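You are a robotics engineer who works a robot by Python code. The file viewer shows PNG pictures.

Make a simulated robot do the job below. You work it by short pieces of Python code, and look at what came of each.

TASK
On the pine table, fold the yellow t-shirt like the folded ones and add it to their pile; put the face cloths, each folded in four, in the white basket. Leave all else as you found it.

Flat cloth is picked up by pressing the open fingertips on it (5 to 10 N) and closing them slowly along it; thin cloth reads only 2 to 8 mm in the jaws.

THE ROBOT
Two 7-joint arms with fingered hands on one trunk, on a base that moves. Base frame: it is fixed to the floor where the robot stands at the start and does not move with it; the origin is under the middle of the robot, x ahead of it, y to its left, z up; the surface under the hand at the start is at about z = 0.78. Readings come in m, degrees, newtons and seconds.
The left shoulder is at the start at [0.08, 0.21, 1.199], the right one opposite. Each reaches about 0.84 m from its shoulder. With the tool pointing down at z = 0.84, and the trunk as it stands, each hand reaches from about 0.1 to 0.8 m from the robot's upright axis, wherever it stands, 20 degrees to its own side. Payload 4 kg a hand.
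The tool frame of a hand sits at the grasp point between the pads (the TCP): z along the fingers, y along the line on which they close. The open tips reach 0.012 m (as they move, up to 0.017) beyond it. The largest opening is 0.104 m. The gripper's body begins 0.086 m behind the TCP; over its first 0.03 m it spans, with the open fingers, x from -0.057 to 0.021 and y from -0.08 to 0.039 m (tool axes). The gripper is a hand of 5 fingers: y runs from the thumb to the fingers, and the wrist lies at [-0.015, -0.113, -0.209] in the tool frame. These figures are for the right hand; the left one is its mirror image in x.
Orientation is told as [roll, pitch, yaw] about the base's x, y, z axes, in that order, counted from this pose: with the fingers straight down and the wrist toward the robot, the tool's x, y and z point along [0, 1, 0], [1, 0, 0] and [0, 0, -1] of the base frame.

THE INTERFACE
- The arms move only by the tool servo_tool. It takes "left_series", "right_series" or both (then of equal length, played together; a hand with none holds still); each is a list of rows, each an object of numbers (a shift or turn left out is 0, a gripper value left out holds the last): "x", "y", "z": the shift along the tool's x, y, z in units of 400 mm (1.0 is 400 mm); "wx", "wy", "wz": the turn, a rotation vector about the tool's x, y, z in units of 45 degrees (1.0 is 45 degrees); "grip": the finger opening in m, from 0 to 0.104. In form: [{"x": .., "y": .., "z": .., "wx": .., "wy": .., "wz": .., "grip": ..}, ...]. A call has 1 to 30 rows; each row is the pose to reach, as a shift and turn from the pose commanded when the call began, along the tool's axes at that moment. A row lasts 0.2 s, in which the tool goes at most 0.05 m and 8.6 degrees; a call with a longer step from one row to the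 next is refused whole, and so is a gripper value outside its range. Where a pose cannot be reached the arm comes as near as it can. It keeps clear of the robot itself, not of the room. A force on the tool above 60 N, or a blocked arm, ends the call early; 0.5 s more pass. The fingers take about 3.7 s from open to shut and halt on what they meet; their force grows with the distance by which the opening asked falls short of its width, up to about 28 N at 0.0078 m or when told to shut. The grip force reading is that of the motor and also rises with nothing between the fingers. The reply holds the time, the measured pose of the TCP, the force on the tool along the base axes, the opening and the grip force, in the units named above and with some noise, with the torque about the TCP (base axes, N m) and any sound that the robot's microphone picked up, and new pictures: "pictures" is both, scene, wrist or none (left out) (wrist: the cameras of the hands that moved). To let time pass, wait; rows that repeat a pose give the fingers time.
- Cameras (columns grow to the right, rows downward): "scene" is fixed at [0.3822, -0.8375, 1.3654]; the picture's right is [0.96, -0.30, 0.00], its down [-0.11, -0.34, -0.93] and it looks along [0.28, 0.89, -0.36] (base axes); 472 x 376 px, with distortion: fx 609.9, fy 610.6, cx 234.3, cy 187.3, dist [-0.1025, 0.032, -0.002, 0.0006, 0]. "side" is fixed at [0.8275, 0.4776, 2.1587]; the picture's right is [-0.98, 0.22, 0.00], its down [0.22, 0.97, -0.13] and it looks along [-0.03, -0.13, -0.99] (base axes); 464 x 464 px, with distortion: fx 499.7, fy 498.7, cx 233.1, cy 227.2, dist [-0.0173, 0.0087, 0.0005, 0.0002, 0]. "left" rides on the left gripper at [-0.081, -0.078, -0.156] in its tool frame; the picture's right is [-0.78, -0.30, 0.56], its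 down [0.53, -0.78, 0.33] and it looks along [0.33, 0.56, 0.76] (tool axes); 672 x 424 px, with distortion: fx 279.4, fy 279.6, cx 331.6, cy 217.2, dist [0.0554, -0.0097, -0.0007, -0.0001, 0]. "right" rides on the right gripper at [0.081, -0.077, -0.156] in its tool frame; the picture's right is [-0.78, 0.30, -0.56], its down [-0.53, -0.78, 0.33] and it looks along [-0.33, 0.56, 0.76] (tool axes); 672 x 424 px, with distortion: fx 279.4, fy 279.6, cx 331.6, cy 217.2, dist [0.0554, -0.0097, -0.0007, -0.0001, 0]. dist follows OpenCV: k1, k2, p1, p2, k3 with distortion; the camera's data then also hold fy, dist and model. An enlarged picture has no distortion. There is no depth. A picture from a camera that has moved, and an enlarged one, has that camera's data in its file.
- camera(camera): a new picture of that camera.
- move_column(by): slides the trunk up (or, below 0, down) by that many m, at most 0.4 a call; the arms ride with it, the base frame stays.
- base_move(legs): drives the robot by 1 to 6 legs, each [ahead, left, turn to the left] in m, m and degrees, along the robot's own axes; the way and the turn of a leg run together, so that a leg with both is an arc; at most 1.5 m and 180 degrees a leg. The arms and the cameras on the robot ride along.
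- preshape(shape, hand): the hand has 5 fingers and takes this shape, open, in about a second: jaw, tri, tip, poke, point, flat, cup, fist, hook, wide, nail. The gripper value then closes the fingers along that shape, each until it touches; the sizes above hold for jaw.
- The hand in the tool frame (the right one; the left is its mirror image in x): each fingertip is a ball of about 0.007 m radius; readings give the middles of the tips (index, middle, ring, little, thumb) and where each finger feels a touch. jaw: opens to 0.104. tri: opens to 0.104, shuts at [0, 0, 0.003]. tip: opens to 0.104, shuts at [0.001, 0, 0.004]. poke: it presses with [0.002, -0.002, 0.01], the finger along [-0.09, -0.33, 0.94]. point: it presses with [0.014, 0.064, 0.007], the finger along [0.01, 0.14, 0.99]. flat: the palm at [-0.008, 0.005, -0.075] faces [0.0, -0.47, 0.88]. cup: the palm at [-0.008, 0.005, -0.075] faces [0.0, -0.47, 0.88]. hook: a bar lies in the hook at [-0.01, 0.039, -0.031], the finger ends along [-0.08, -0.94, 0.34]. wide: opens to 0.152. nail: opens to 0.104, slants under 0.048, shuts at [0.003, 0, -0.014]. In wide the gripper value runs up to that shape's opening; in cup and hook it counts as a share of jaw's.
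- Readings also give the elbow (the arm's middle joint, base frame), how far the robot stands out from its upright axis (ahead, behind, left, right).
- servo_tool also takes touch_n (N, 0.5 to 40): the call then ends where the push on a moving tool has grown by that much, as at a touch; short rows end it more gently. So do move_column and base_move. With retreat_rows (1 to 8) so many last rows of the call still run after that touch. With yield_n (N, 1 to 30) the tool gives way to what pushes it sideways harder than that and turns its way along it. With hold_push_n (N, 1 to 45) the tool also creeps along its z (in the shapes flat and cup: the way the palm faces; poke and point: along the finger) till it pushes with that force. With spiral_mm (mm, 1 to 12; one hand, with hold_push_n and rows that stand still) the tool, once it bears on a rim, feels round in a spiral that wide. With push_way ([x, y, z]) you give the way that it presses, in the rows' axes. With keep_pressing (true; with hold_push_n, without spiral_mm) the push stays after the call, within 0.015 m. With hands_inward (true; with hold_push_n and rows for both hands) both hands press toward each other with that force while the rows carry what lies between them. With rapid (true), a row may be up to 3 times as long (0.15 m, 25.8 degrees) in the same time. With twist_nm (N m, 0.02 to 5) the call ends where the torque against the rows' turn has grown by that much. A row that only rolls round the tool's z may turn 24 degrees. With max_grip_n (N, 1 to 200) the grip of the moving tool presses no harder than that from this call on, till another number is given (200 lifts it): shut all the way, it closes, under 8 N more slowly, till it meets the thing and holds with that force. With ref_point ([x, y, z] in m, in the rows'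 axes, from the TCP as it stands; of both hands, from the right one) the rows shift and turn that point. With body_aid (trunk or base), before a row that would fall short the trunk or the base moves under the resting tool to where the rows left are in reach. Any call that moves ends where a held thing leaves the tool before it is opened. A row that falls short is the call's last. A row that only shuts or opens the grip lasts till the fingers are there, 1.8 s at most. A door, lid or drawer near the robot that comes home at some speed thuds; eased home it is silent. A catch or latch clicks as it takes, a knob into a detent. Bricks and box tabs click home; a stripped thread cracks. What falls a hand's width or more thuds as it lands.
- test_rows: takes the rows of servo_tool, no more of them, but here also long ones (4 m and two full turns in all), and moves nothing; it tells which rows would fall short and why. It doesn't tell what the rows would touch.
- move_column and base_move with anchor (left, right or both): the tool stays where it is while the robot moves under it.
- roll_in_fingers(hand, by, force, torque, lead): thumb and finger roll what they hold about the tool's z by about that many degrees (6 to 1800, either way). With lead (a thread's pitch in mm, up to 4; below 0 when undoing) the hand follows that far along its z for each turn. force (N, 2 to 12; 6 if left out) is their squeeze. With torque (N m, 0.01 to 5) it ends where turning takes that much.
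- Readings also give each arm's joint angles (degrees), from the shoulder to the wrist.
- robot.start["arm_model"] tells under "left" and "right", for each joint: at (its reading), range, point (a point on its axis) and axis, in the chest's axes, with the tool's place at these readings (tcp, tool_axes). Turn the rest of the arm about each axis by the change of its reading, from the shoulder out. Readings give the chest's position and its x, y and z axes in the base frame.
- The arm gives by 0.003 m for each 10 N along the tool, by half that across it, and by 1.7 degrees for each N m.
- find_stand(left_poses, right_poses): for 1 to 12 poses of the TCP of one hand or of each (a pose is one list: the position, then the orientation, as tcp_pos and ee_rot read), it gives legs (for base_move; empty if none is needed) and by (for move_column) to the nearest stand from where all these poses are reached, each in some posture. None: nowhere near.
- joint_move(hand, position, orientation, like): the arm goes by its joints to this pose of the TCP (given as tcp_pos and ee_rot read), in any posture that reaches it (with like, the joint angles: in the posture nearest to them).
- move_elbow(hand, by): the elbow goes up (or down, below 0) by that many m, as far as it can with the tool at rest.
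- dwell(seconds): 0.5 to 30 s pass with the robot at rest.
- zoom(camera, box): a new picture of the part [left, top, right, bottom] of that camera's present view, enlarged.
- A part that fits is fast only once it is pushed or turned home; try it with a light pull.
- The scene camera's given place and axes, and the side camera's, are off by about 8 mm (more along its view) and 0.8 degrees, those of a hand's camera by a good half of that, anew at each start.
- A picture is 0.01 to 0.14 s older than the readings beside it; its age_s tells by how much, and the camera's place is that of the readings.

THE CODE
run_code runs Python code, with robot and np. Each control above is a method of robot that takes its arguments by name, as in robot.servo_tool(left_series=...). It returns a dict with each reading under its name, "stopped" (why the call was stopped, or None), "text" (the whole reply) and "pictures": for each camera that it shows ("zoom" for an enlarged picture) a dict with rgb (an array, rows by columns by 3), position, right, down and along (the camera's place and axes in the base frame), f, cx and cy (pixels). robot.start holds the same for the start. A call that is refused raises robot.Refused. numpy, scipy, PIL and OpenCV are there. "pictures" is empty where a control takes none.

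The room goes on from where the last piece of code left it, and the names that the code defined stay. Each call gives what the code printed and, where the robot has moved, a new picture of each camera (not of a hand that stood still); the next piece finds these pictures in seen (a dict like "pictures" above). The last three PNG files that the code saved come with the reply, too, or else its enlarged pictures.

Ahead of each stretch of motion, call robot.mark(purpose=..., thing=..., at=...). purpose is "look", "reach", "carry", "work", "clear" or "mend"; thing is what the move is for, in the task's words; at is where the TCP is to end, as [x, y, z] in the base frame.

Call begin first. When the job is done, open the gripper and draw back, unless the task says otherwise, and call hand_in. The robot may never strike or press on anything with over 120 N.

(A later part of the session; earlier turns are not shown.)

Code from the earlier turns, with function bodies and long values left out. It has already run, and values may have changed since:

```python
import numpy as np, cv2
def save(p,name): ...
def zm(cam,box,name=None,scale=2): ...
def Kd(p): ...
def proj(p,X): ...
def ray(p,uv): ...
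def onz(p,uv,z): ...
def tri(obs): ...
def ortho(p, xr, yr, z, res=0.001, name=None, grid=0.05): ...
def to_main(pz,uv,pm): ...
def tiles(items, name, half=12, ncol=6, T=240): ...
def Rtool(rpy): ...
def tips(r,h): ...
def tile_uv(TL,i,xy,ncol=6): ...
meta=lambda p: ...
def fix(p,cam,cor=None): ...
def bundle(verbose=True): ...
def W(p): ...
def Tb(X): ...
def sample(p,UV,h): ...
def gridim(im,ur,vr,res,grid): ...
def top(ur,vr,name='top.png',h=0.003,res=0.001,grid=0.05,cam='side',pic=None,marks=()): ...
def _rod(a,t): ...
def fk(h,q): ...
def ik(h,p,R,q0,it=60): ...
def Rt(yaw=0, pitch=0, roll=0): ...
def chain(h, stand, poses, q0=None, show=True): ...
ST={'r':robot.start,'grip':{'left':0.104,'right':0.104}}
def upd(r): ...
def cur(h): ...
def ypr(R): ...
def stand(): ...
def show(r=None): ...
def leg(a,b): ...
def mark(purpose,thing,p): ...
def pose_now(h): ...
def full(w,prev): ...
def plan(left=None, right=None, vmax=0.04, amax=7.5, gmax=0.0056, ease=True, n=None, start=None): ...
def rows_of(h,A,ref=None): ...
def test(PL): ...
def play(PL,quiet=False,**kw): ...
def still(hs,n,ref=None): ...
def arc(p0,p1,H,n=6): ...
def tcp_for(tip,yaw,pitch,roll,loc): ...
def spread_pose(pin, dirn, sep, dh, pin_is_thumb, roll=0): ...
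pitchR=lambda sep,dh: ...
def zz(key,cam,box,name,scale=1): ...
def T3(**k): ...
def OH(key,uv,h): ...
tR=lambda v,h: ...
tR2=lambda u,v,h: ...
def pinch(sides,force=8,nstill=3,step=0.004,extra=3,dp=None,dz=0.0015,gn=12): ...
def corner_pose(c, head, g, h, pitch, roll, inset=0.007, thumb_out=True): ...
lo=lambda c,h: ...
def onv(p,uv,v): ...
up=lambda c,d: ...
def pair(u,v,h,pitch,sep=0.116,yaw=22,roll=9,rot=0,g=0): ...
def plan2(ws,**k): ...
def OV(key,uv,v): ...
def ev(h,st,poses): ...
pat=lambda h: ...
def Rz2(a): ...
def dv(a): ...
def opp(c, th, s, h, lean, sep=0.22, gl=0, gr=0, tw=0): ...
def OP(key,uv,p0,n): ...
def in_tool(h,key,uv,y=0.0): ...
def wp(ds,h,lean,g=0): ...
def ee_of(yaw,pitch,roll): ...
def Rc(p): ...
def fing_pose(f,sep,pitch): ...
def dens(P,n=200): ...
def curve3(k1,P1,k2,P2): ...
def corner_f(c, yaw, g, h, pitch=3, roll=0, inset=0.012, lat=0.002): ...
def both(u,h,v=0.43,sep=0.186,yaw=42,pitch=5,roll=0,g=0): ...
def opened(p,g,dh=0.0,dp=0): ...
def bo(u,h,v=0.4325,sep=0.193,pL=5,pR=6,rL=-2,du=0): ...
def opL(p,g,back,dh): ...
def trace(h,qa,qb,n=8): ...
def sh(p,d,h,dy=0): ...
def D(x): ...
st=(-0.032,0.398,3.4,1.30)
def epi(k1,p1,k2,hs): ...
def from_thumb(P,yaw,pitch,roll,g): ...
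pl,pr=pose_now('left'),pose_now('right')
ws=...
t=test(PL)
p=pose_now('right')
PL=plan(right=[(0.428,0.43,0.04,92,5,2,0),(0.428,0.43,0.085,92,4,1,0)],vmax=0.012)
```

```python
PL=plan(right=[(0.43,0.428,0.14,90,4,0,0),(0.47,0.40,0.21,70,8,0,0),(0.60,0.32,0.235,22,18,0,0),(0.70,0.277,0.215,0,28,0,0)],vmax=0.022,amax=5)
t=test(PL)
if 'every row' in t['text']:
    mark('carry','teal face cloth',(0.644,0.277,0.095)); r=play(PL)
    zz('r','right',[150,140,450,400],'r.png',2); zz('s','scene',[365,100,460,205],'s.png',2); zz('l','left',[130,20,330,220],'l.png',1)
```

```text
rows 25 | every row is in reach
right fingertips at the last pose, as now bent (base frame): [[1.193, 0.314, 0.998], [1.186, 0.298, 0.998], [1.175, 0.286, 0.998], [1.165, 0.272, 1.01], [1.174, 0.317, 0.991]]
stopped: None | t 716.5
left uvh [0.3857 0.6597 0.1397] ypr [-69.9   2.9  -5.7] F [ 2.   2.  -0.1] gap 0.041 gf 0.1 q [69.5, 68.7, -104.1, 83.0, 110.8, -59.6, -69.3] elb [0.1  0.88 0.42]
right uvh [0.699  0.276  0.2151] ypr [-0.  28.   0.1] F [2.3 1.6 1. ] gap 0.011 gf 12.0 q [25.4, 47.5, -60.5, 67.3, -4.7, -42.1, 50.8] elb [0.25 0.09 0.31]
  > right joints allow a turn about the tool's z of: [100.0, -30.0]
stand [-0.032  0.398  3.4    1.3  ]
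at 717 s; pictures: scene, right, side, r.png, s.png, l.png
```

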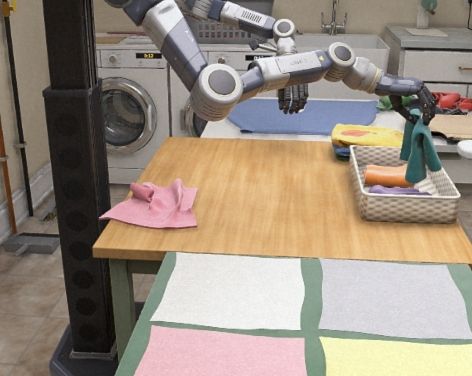

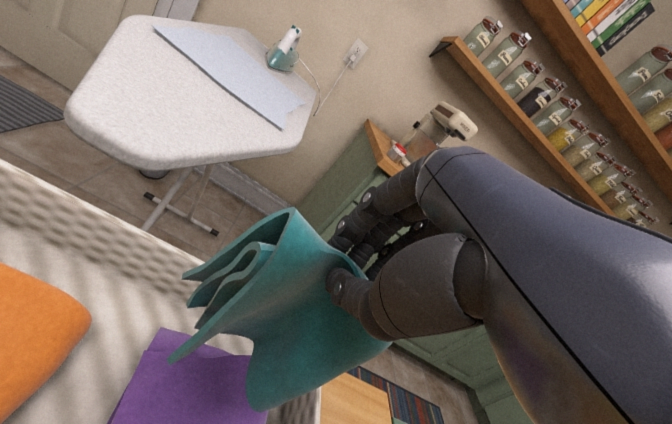

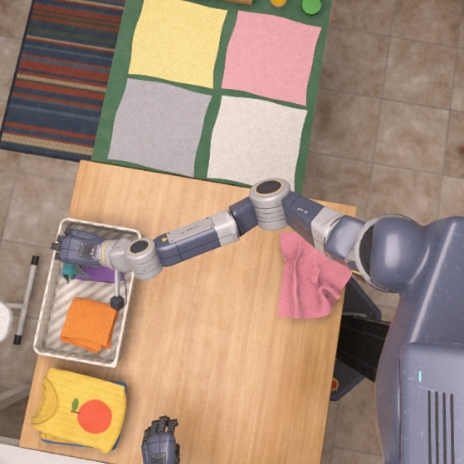

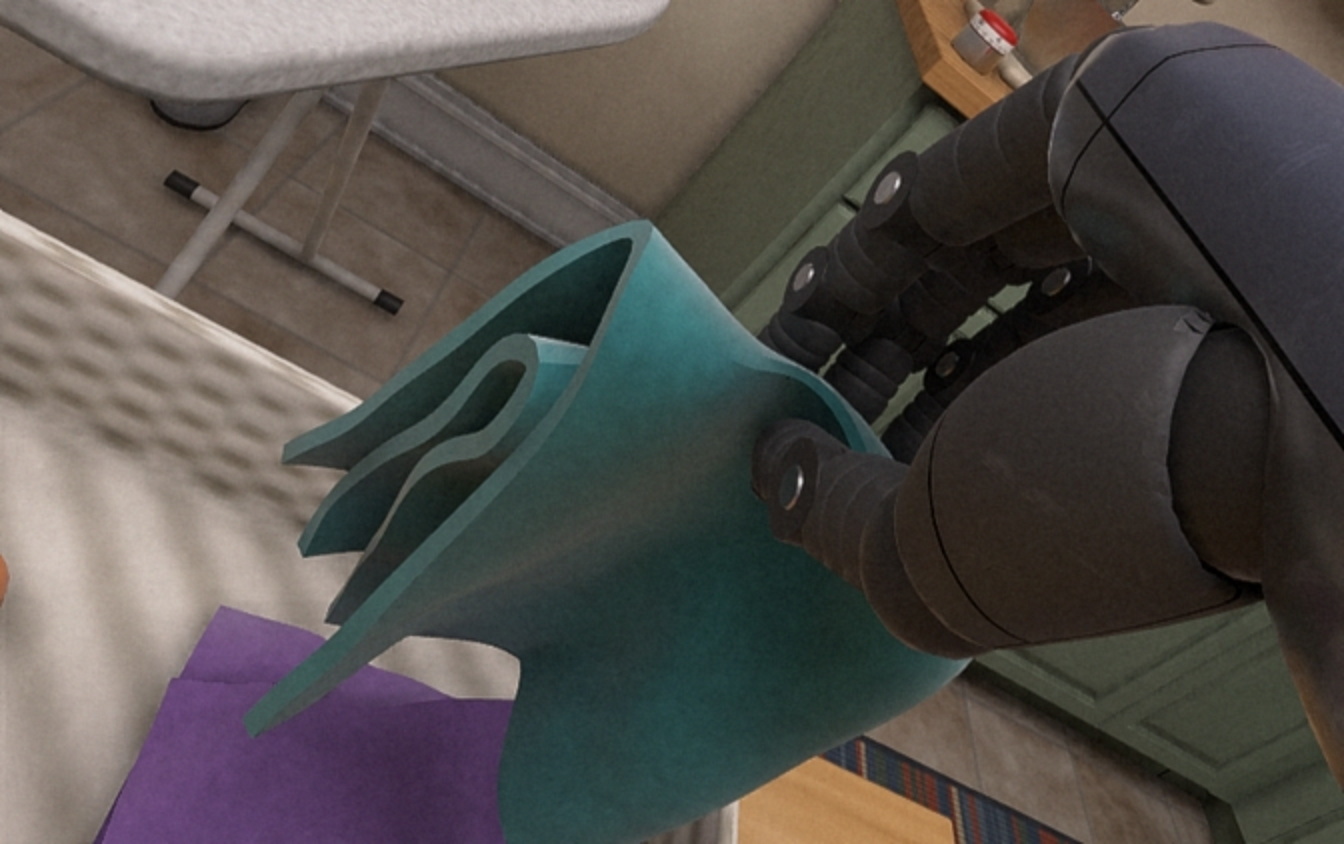

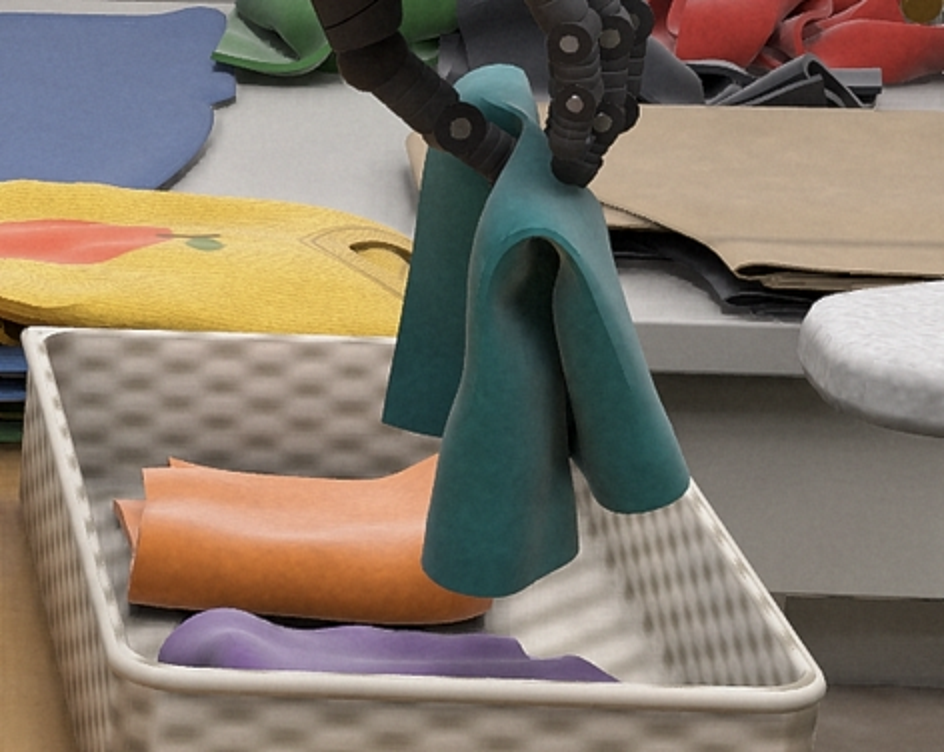

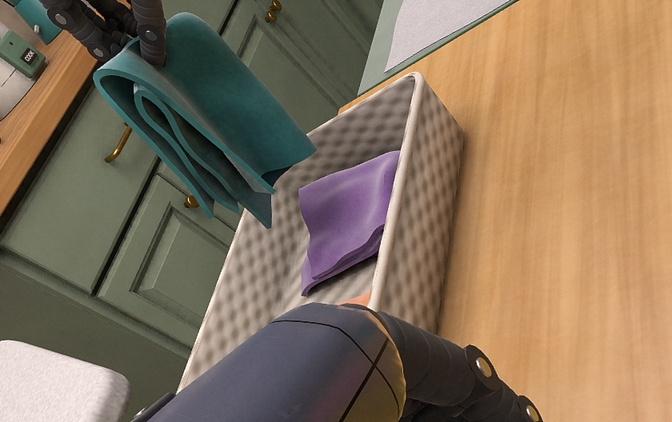

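```python
tcp=pose_now('right')[:3]
D(T3(r=(252,728),s=(385,423),l=(275,190))); D(T3(r=(328,620),l=(270,227))); D(T3(r=(303,553),l=(240,213))); D(T3(r=(283,460),l=(212,215)))
D(T3(s=(430,575),l=(313,150))); D(OV('s',(500,595),0.235)); D(OV('s',(650,512),0.235)); D(OV('s',(688,490),0.245))
print('purple'); T3(r=(220,606),l=(302,293)); T3(r=(172,680),l=(312,280)); T3(s=(618,678),l=(300,188))
top((0.56,0.82),(0.17,0.56),'t.png',res=0.0005,grid=0.02,h=0.025)
```

```text
[0.6717 0.3236 0.107 ] [np.float64(0.0013), np.float64(0.0019), np.float64(0.0008)]
   d from TCP 0.121 [-0.027  0.048 -0.108]
[0.7168 0.3152 0.0768] [np.float64(0.0008), np.float64(0.0008)]
   d from TCP 0.145 [ 0.018  0.039 -0.138]
[0.7084 0.3319 0.1085] [np.float64(0.0007), np.float64(0.0007)]
   d from TCP 0.121 [ 0.009  0.056 -0.107]
[0.7148 0.3468 0.1252] [np.float64(0.0005), np.float64(0.0005)]
   d from TCP 0.116 [ 0.016  0.071 -0.09 ]
[0.6776 0.2438 0.0829] [np.float64(0.0001), np.float64(0.0001)]
   d from TCP 0.138 [-0.021 -0.032 -0.132]
   d from TCP 0.141 [-0.    -0.041 -0.135]
   d from TCP 0.121 [ 0.043 -0.041 -0.105]
   d from TCP 0.119 [ 0.057 -0.031 -0.1  ]
purple
[0.7458 0.334  0.0136] [np.float64(0.0015), np.float64(0.0015)]
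[0.7171 0.3363 0.0242] [np.float64(0.0), np.float64(0.0)]
[0.7371 0.2305 0.0529] [np.float64(0.002), np.float64(0.002)]
at 717 s; pictures: t.png
```

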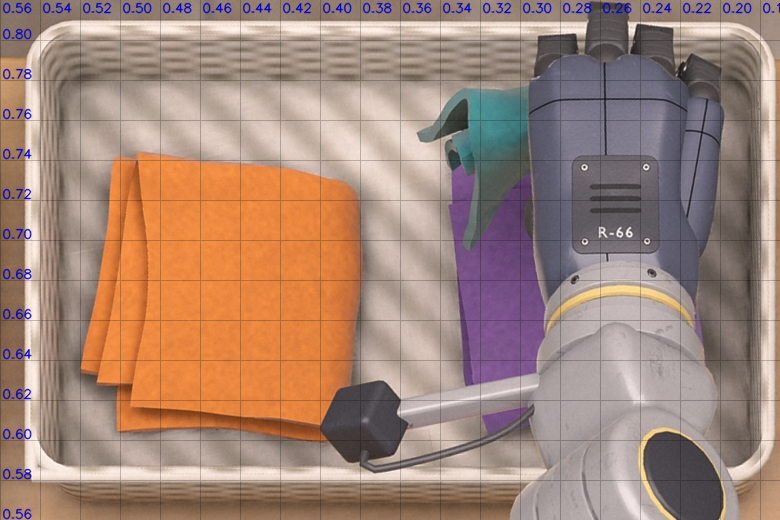

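```python
PL=plan(right=[(0.716,0.275,0.195,0,42,0,0),(0.72,0.275,0.168,0,48,0,0)],vmax=0.012,amax=4)
t=test(PL)
if 'every row' in t['text']:
    r=play(PL)
    zz('r','right',[150,140,450,400],'r.png',1); zz('s','scene',[365,110,460,205],'s.png',2); zz('l','left',[150,40,330,220],'l.png',1)
```

```text
rows 8 | every row is in reach
right fingertips at the last pose, as now bent (base frame): [[1.21, 0.306, 0.955], [1.204, 0.29, 0.955], [1.193, 0.277, 0.954], [1.179, 0.265, 0.964], [1.193, 0.305, 0.942]]
stopped: None | t 719.5
left uvh [0.3857 0.6598 0.1397] ypr [-69.9   2.9  -5.8] F [ 2.1  2.  -0.1] gap 0.041 gf 0.0 q [69.5, 68.7, -104.1, 83.0, 110.8, -59.6, -69.3] elb [0.1  0.88 0.42]
right uvh [0.7208 0.275  0.168 ] ypr [-0.4 48.1  0.4] F [-0.3  0.9  0.3] gap 0.0112 gf 12.1 q [16.9, 36.2, -48.7, 50.5, -79.3, -23.8, 110.1] elb [0.22 0.14 0.27]
  > right joints allow a turn about the tool's z of: [130.0, -70.0]
stand [-0.032  0.398  3.4    1.3  ]
at 720 s; pictures: scene, right, side, r.png, s.png, l.png
```

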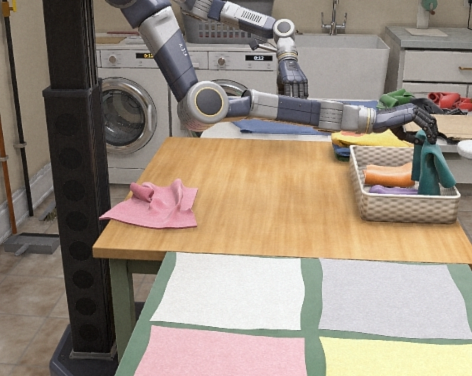

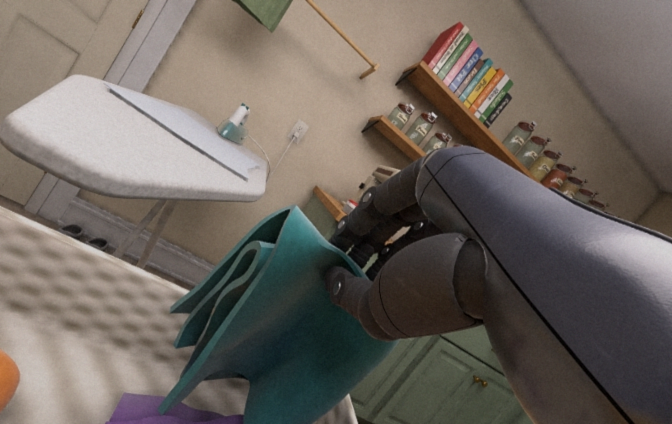

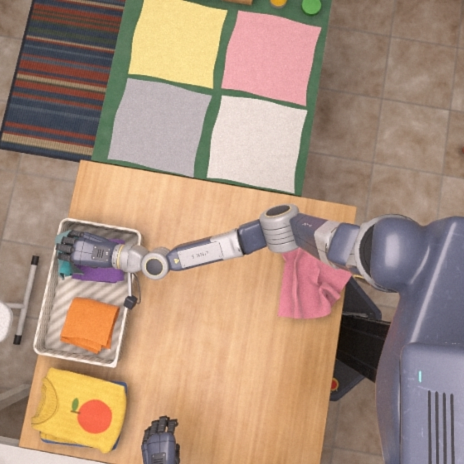

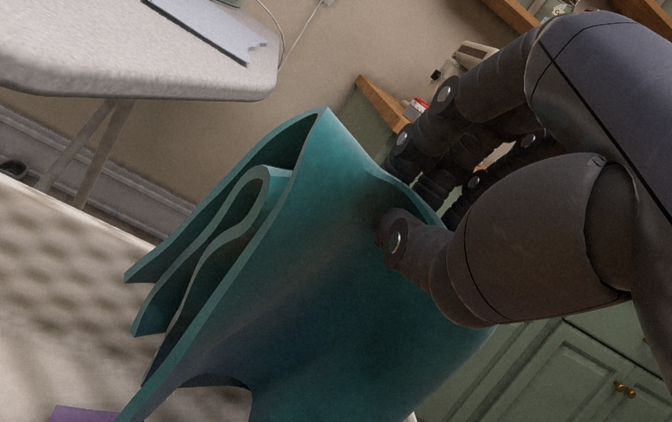

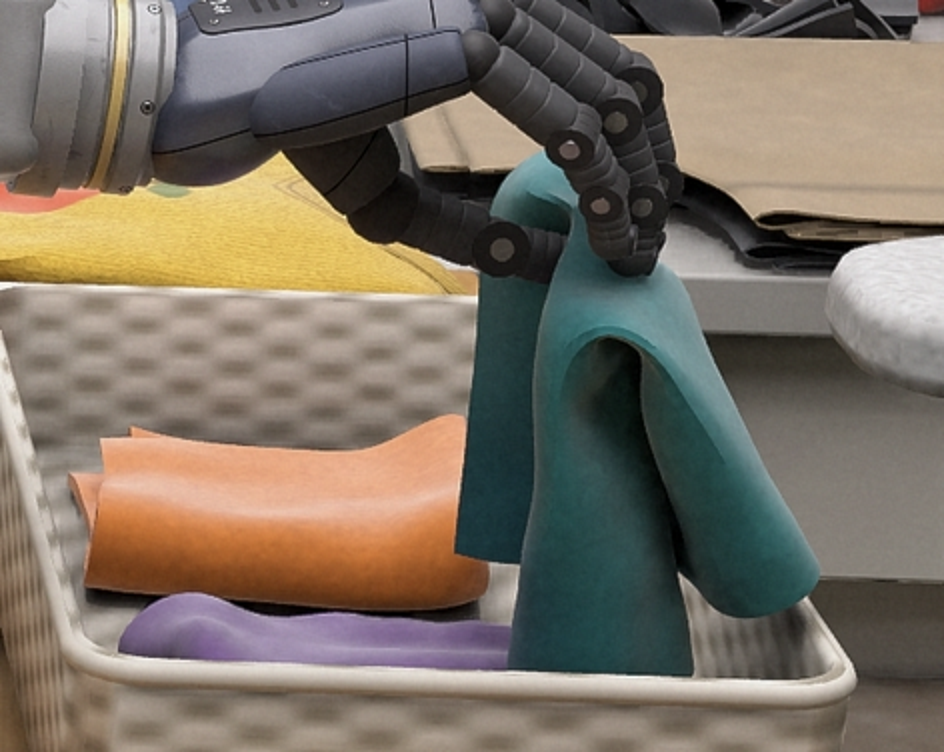

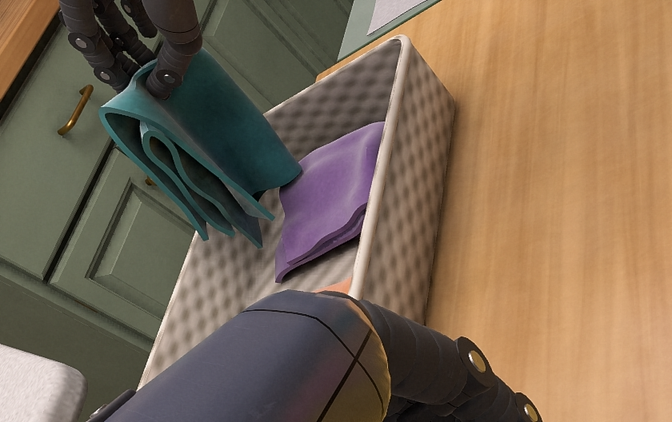

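```python
PL=plan(right=[(0.712,0.276,0.152,0,48,0,0),(0.694,0.277,0.134,0,47,0,0),(0.667,0.278,0.113,0,44,0,0),(0.640,0.279,0.094,0,39,0,0)],vmax=0.01,amax=4)
t=test(PL)
if 'every row' in t['text']:
    r=play(PL)
    zz('r','right',[150,140,450,400],'r.png',1); zz('s','scene',[355,120,460,210],'s.png',2); zz('l','left',[190,70,330,220],'l.png',1)
```

```text
rows 14 | every row is in reach
right fingertips at the last pose, as now bent (base frame): [[1.138, 0.34, 0.879], [1.132, 0.324, 0.879], [1.121, 0.311, 0.879], [1.108, 0.299, 0.89], [1.12, 0.339, 0.869]]
stopped: None | t 722.7
left uvh [0.3857 0.6598 0.1397] ypr [-69.9   2.9  -5.7] F [ 2.   2.  -0.1] gap 0.041 gf 0.0 q [69.4, 68.7, -104.1, 82.9, 110.8, -59.6, -69.3] elb [0.1  0.88 0.42]
right uvh [0.6403 0.2794 0.0941] ypr [ 0.1 39.2 -0.2] F [ 1.9 -1.3 -0.8] gap 0.011 gf 11.9 q [22.8, 22.1, -48.9, 60.8, -70.2, -22.4, 92.6] elb [0.15 0.14 0.24]
  > right joints allow a turn about the tool's z of: [140.0, -330.0]
stand [-0.032  0.398  3.4    1.3  ]
at 723 s; pictures: scene, right, side, r.png, s.png, l.png
```

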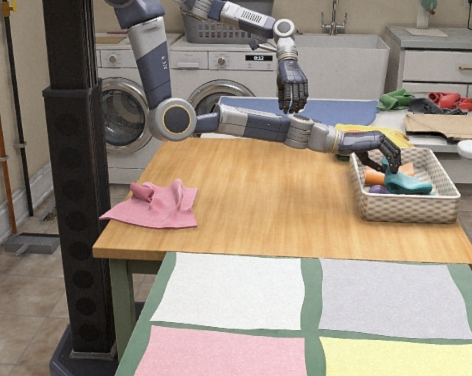

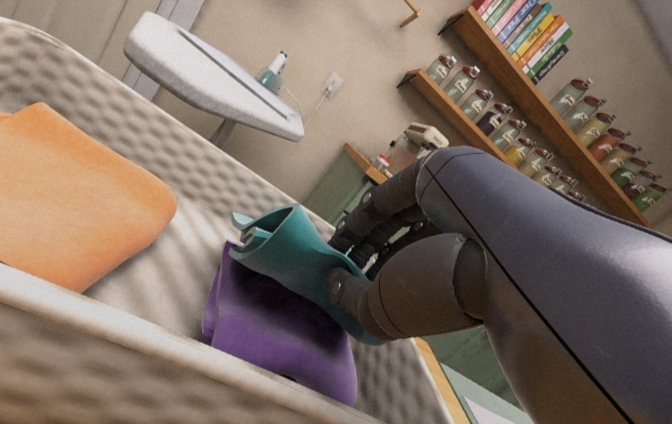

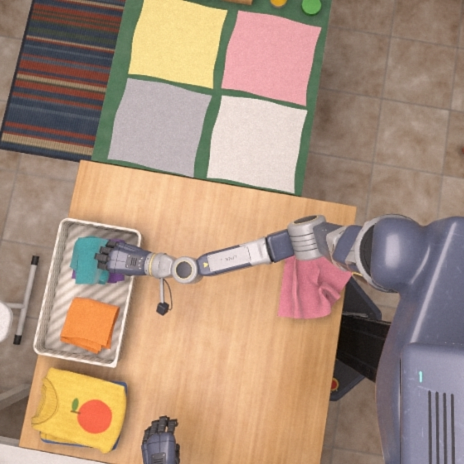

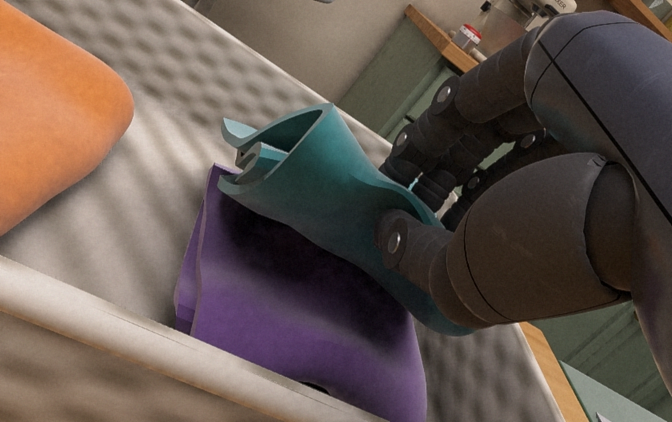

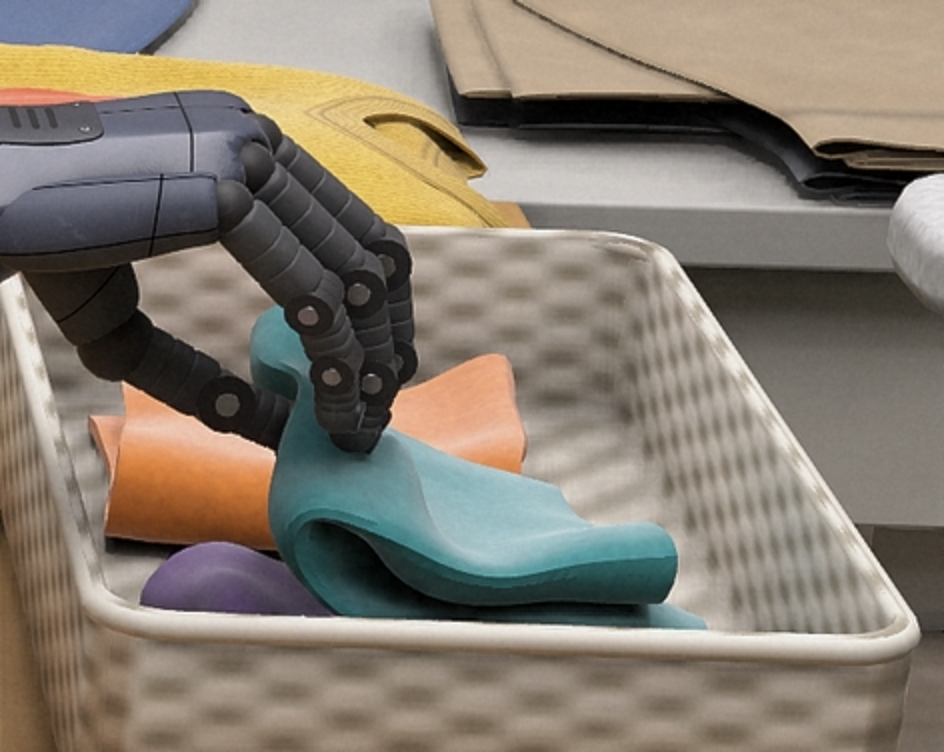

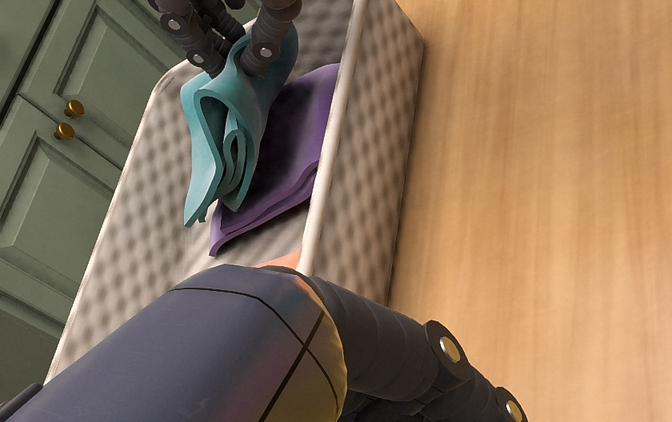

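```python
PL=plan(right=[(0.631,0.279,0.083,0,36,0,0),(0.626,0.279,0.086,0,33,0,0.014),(0.620,0.279,0.091,0,30,0,0.028),(0.603,0.279,0.106,0,25,0,0.038),(0.56,0.27,0.16,5,14,0,0.038),(0.46,0.22,0.17,20,5,0,0.036)],vmax=0.02,amax=4)
t=test(PL)
if 'every row' in t['text']:
    mark('clear','teal face cloth',(0.46,0.22,0.17)); r=play(PL)
    top((0.56,0.82),(0.17,0.56),'t.png',res=0.0004,grid=0.02,h=0.04); zz('s','scene',[355,120,460,210],'s.png',2); zz('l','left',[190,70,330,220],'l.png',1)
```

```text
rows 19 | every row is in reach
right fingertips at the last pose, as now bent (base frame): [[0.948, 0.358, 0.947], [0.948, 0.341, 0.947], [0.943, 0.325, 0.95], [0.942, 0.309, 0.963], [0.928, 0.352, 0.949]]
stopped: None | t 727.8
left uvh [0.3858 0.6593 0.1398] ypr [-69.9   2.9  -5.7] F [1.4 1.1 0.2] gap 0.041 gf 0.0 q [69.3, 68.7, -104.0, 82.8, 110.8, -59.6, -69.2] elb [0.1  0.88 0.42]
right uvh [0.46   0.2188 0.1702] ypr [20.2  5.2  0.1] F [ 2.3 -0.6  1.5] gap 0.0373 gf 0.0 q [69.9, 18.9, -71.0, 107.8, 25.9, -71.1, -8.6] elb [0.08 0.1  0.23]
  > right joints allow a turn about the tool's z of: [90.0, -190.0]
stand [-0.032  0.398  3.4    1.3  ]
at 728 s; pictures: scene, right, side, t.png, s.png, l.png
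```

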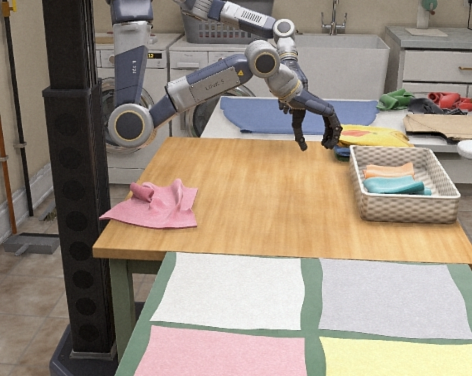

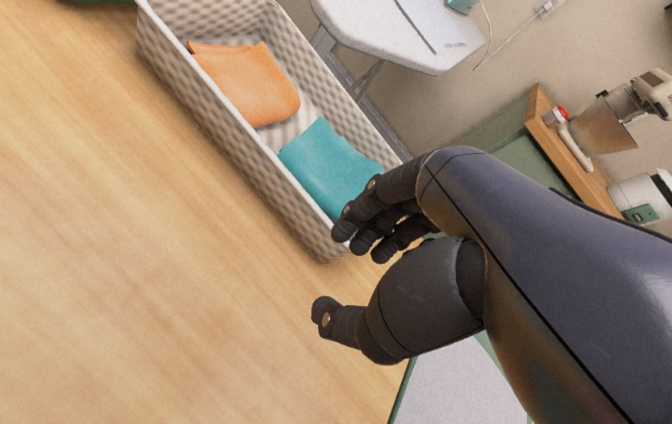

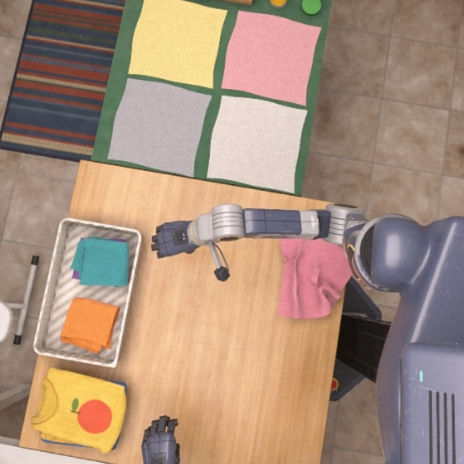

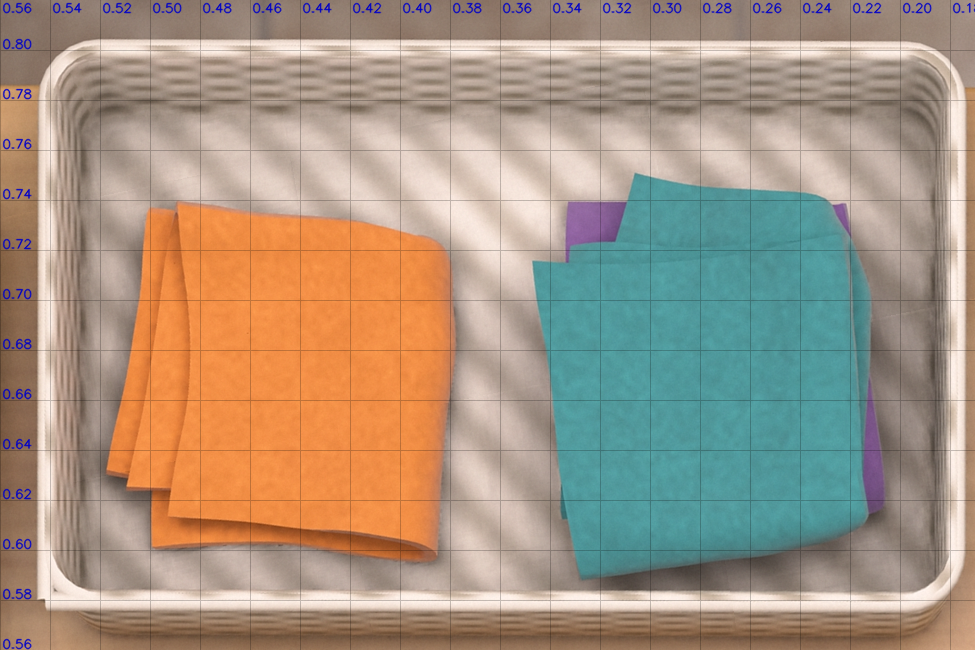

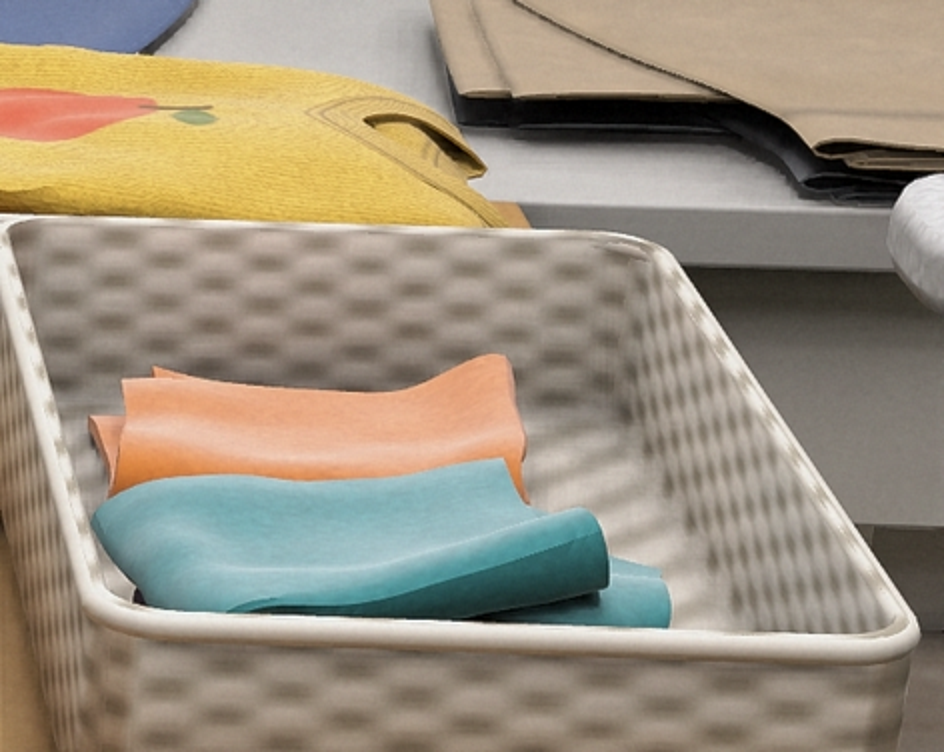

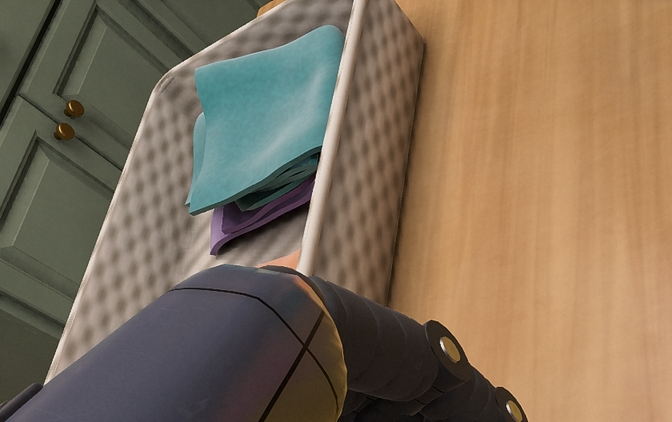

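```python
top((-0.08,0.28),(0.04,0.42),'t.png',res=0.0005,grid=0.02); zz('s','scene',[90,165,210,240],'s.png',2)
print('right yaw tests')
chain('right',st,[(0.43,0.30,0.10,0,3,0),(0.43,0.30,0.05,-30,3,0),(0.43,0.30,0.02,-55,3,2),(0.43,0.30,0.02,-75,3,2),(0.43,0.30,0.02,-90,3,2),(0.43,0.30,0.18,-80,3,2)],q0=np.array(ST['r']['right_joint angles']))
chain('right',st,[(0.43,0.22,0.10,0,3,0),(0.43,0.22,0.05,-30,3,0),(0.43,0.22,0.02,-55,3,2),(0.43,0.22,0.02,-75,3,2),(0.43,0.22,0.02,-90,3,2)],q0=np.array(ST['r']['right_joint angles']))
chain('left',st,[(0.43,0.55,0.10,0,3,0),(0.43,0.55,0.05,30,3,0),(0.43,0.55,0.02,55,3,-2),(0.43,0.55,0.02,75,3,-2),(0.43,0.55,0.02,90,3,-2)],q0=np.array([25,30,0,70,70,-90,-10.]));
```

```text
right yaw tests
right (0.43, 0.3, 0.1, 0, 3, 0) err 0.000 margin 44 [ 47.  -2. -62. 103. -15. -64.  20.] elb [0.03 0.19 0.22] wr [0.31 0.29 0.3 ]
right (0.43, 0.3, 0.05, -30, 3, 0) err 0.000 margin 38 [ 23.   7. -57.  88. -31. -77.  71.] elb [0.08 0.17 0.22] wr [0.31 0.35 0.25]
right (0.43, 0.3, 0.02, -55, 3, 2) err 0.000 margin 26 [ -7.  14. -32.  74. -33. -89.  98.] elb [0.11 0.19 0.22] wr [0.34 0.39 0.22]
right (0.43, 0.3, 0.02, -75, 3, 2) err 0.000 margin 20 [-37.  21.   8.  63. -41. -95. 109.] elb [0.12 0.25 0.23] wr [0.38 0.41 0.22]
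right (0.43, 0.3, 0.02, -90, 3, 2) err 0.000 margin 25 [-58.  35.  57.  55. -68. -90. 112.] elb [0.12 0.35 0.27] wr [0.41 0.42 0.22]
right (0.43, 0.3, 0.18, -80, 3, 2) err 0.000 margin 31 [-75.  57.  82.  83. -95. -84.  81.] elb [0.09 0.44 0.35] wr [0.39 0.42 0.38]
right (0.43, 0.22, 0.1, 0, 3, 0) err 0.000 margin 41 [ 51.  -6. -46. 106.  -3. -62.  -2.] elb [0.02 0.22 0.22] wr [0.31 0.21 0.3 ]
right (0.43, 0.22, 0.05, -30, 3, 0) err 0.000 margin 51 [ 43.  -4. -54.  94. -33. -64.  50.] elb [0.02 0.2  0.22] wr [0.31 0.27 0.25]
right (0.43, 0.22, 0.02, -55, 3, 2) err 0.000 margin 34 [ 24.   7. -49.  82. -35. -81.  87.] elb [0.07 0.17 0.22] wr [0.34 0.31 0.22]
right (0.43, 0.22, 0.02, -75, 3, 2) err 0.000 margin 22 [ -4.  14. -21.  73. -34. -93. 104.] elb [0.11 0.19 0.22] wr [0.38 0.33 0.22]
right (0.43, 0.22, 0.02, -90, 3, 2) err 0.000 margin 19 [-34.  20.  20.  65. -45. -96. 109.] elb [0.12 0.25 0.23] wr [0.41 0.34 0.22]
left (0.43, 0.55, 0.1, 0, 3, 0) err 0.000 margin 46 [  9.   1. -23. 101.  -7. -63.  11.] elb [0.02 0.62 0.22] wr [0.31 0.57 0.3 ]
left (0.43, 0.55, 0.05, 30, 3, 0) err 0.000 margin 45 [  0.   5. -27.  88. -31. -70.  59.] elb [0.04 0.62 0.22] wr [0.31 0.5  0.25]
left (0.43, 0.55, 0.02, 55, 3, -2) err 0.000 margin 33 [-15.  12. -18.  74. -36. -82.  89.] elb [0.08 0.61 0.22] wr [0.34 0.46 0.22]
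left (0.43, 0.55, 0.02, 75, 3, -2) err 0.000 margin 25 [-38.  20.  11.  64. -43. -90. 102.] elb [0.1  0.56 0.23] wr [0.38 0.44 0.22]
left (0.43, 0.55, 0.02, 90, 3, -2) err 0.000 margin 27 [-56.  33.  51.  55. -65. -88. 108.] elb [0.11 0.48 0.26] wr [0.41 0.43 0.22]
at 728 s; pictures: t.png, s.png
```

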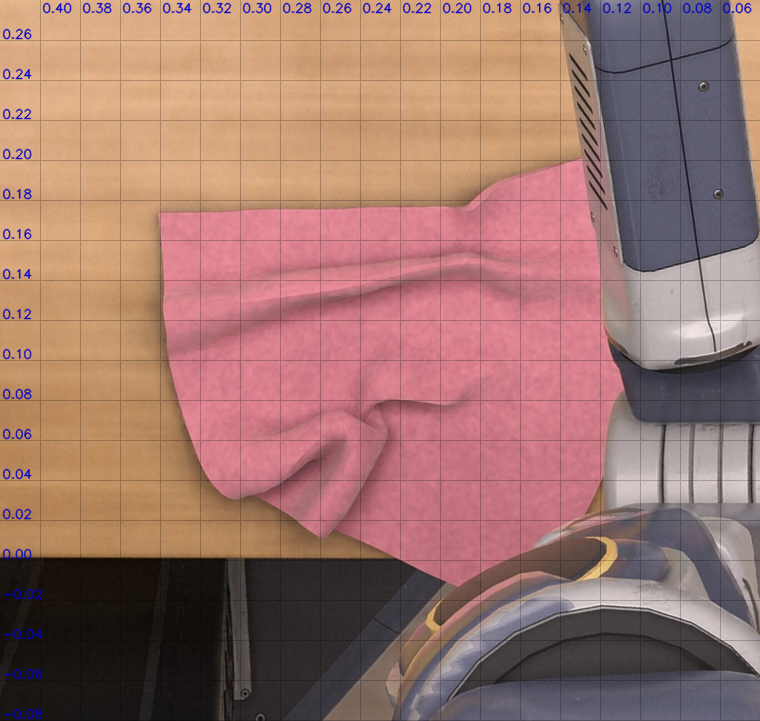

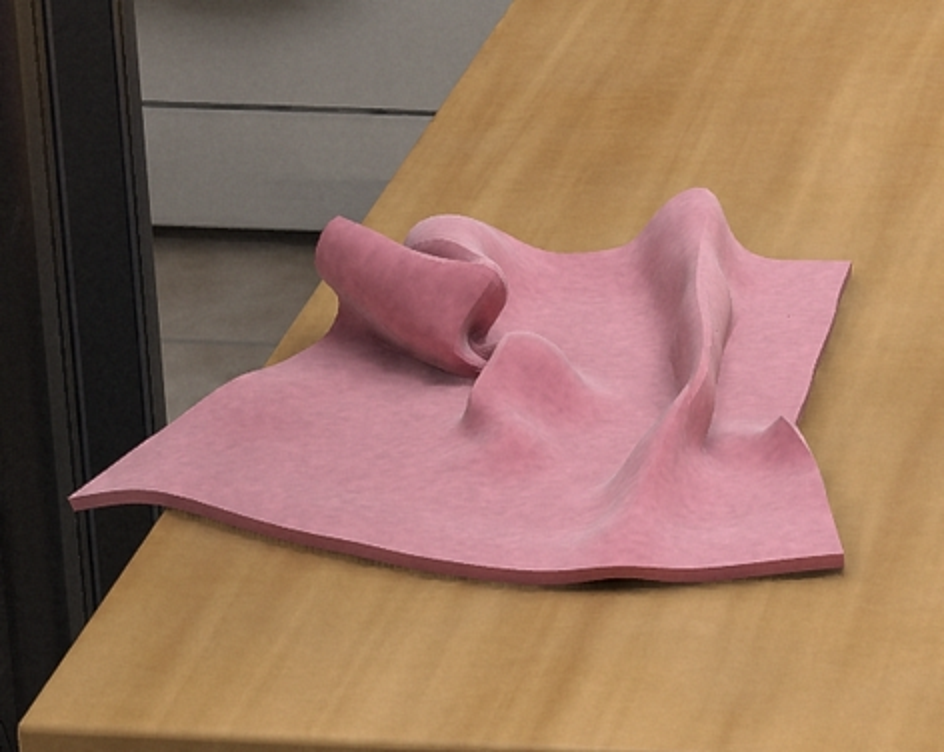

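```python
cFR=OH('s',(843,556),0.004); cFL=OH('s',(851,262),0.004); print(cFR,cFL)
gL=corner_pose((0.174,0.341),-114,0.033,0.0165,3,-2,0.013); gR=corner_pose((0.203,0.122),132,0.033,0.0165,3,2,0.012); print(gL,gR)
up=lambda g,h:(g[0],g[1],h)+tuple(g[3:])
PL=plan(left=[(0.28,0.50,0.13,-92,3,-4,0.036),up(gL,0.055)],right=[(0.33,0.18,0.14,75,4,1,0.034),up(gR,0.055)],vmax=0.035,amax=7)
for h in('left','right'): chain(h,st,[tuple(float(y) for y in x[:6].round(3)) for x in PL[h][::5]]+[tuple(float(y) for y in (gL if h=='left' else gR)[:6])],q0=np.array(ST['r'][h+'_joint angles']))
t=test(PL)
```

```text
[0.2048506 0.1200845 0.004    ] [0.17375157 0.34524846 0.004     ]
(np.float64(0.15905242836696432), np.float64(0.30742720443163446), 0.0165, -114, 3, -2, 0.033) (np.float64(0.17907858082267084), np.float64(0.14856742751081684), 0.0165, 132, 3, 2, 0.033)
left (0.38, 0.65, 0.14, -71.289, 2.909, -5.602) err 0.000 margin 37 [ 70.  52. -87.  84.  90. -76. -66.] elb [0.08 0.84 0.33] wr [0.37 0.78 0.34]
left (0.315, 0.554, 0.135, -84.985, 2.986, -4.571) err 0.000 margin 37 [ 70.  48. -98.  99.  84. -73. -62.] elb [0.08 0.83 0.32] wr [0.34 0.68 0.34]
left (0.247, 0.448, 0.119, -98.322, 3.0, -3.459) err 0.000 margin 40 [  60.   41. -107.  106.   73.  -69.  -55.] elb [0.11 0.8  0.3 ] wr [0.29 0.57 0.32]
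left (0.175, 0.333, 0.068, -111.316, 3.0, -2.262) err 0.000 margin 43 [  39.   24. -104.   97.   57.  -66.  -54.] elb [0.12 0.71 0.25] wr [0.24 0.44 0.27]
left (0.15905242836696432, 0.30742720443163446, 0.0165, -114.0, 3.0, -2.0) err 0.000 margin 49 [ 34.  13. -98.  86.  50. -65. -65.] elb [0.08 0.67 0.23] wr [0.23 0.41 0.22]
right (0.452, 0.216, 0.17, 23.577, 5.119, 0.154) err 0.000 margin 39 [ 58.  12. -51. 108.  26. -76. -22.] elb [0.07 0.14 0.22] wr [0.34 0.15 0.37]
right (0.373, 0.191, 0.154, 57.346, 4.359, 0.704) err 0.000 margin 16 [ 64.   9. -40. 106.  47. -99. -65.] elb [0.06 0.16 0.22] wr [0.32 0.07 0.35]
right (0.289, 0.17, 0.123, 91.123, 3.694, 1.276) err 0.023 margin 0 [  84.   10.  -56.  100.   51. -115.  -97.] elb [0.05 0.15 0.22] wr [0.31 0.04 0.32]
right (0.199, 0.152, 0.069, 124.905, 3.111, 1.872) err 0.130 margin 0 [  50.   -1.  -16.   99.   19. -115. -146.] elb [0.04 0.21 0.22] wr [0.29 0.06 0.28]
right (0.17907858082267084, 0.14856742751081684, 0.0165, 132.0, 3.0, 2.0) err 0.055 margin 0 [   7.   -6.   23.   91.   17. -115. -154.] elb [0.01 0.2  0.22] wr [0.28 0.07 0.22]
rows 18 | every row is in reach
left fingertips at the last pose, as now bent (base frame): [[0.666, 0.535, 0.834], [0.677, 0.523, 0.833], [0.688, 0.511, 0.837], [0.697, 0.498, 0.848], [0.71, 0.569, 0.832]]
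right fingertips at the last pose, as now bent (base frame): [[0.634, 0.417, 0.834], [0.65, 0.422, 0.833], [0.665, 0.429, 0.835], [0.68, 0.435, 0.848], [0.657, 0.371, 0.832]]
at 728 s; pictures: scene, side
```

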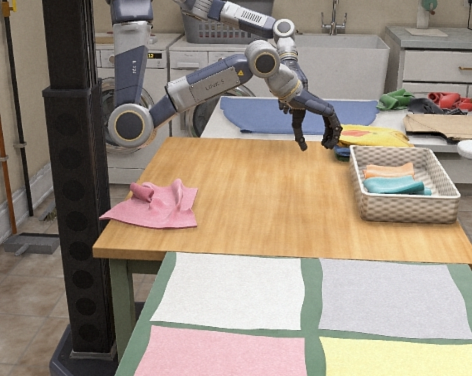

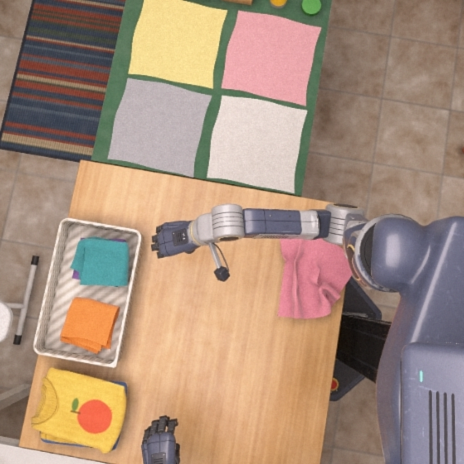

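```python
PL2=plan(left=[(0.28,0.50,0.13,-92,3,-4,0.036),up(gL,0.055),gL,up(gL,0.10),(0.33,0.45,0.27,-125,4,0,0)],right=[(0.33,0.18,0.14,75,4,1,0.034),up(gR,0.055),gR,up(gR,0.10),(0.35,0.27,0.27,125,4,0,0)],vmax=0.035,amax=7)
t=test(PL2)
if 'every row' in t['text']:
    mark('reach','pink face cloth',gR); r=play(PL)
    zz('l','left',[222,140,462,360],'l.png',1); zz('r','right',[190,140,450,380],'r.png',1)
```

```text
rows 31 | every row is in reach
left fingertips at the last pose, as now bent (base frame): [[0.877, 0.606, 1.048], [0.886, 0.592, 1.048], [0.894, 0.578, 1.052], [0.901, 0.565, 1.065], [0.926, 0.63, 1.045]]
right fingertips at the last pose, as now bent (base frame): [[0.842, 0.465, 1.048], [0.859, 0.469, 1.048], [0.874, 0.473, 1.051], [0.89, 0.478, 1.064], [0.859, 0.417, 1.045]]
stopped: None | t 732.6
left uvh [0.1585 0.3079 0.0568] ypr [-113.9    3.3   -2.3] F [0.6 0.4 0.2] gap 0.0346 gf 0.0 q [17.1, 48.3, -115.1, 94.1, 71.3, -40.3, -38.5] elb [0.24 0.71 0.33]
right uvh [0.1788 0.1497 0.0565] ypr [131.6   2.9   2.3] F [ 2.1 -1.4  0.6] gap 0.0344 gf 0.0 q [98.3, 53.3, -123.3, 99.1, 82.3, -87.3, -114.9] elb [ 0.02 -0.05  0.35]
  > left joints allow a turn about the tool's z of: [170.0, -260.0]
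  > right joints allow a turn about the tool's z of: [60.0, -130.0]
stand [-0.032  0.398  3.4    1.299]
at 733 s; pictures: scene, right, left, side, l.png, r.png
```

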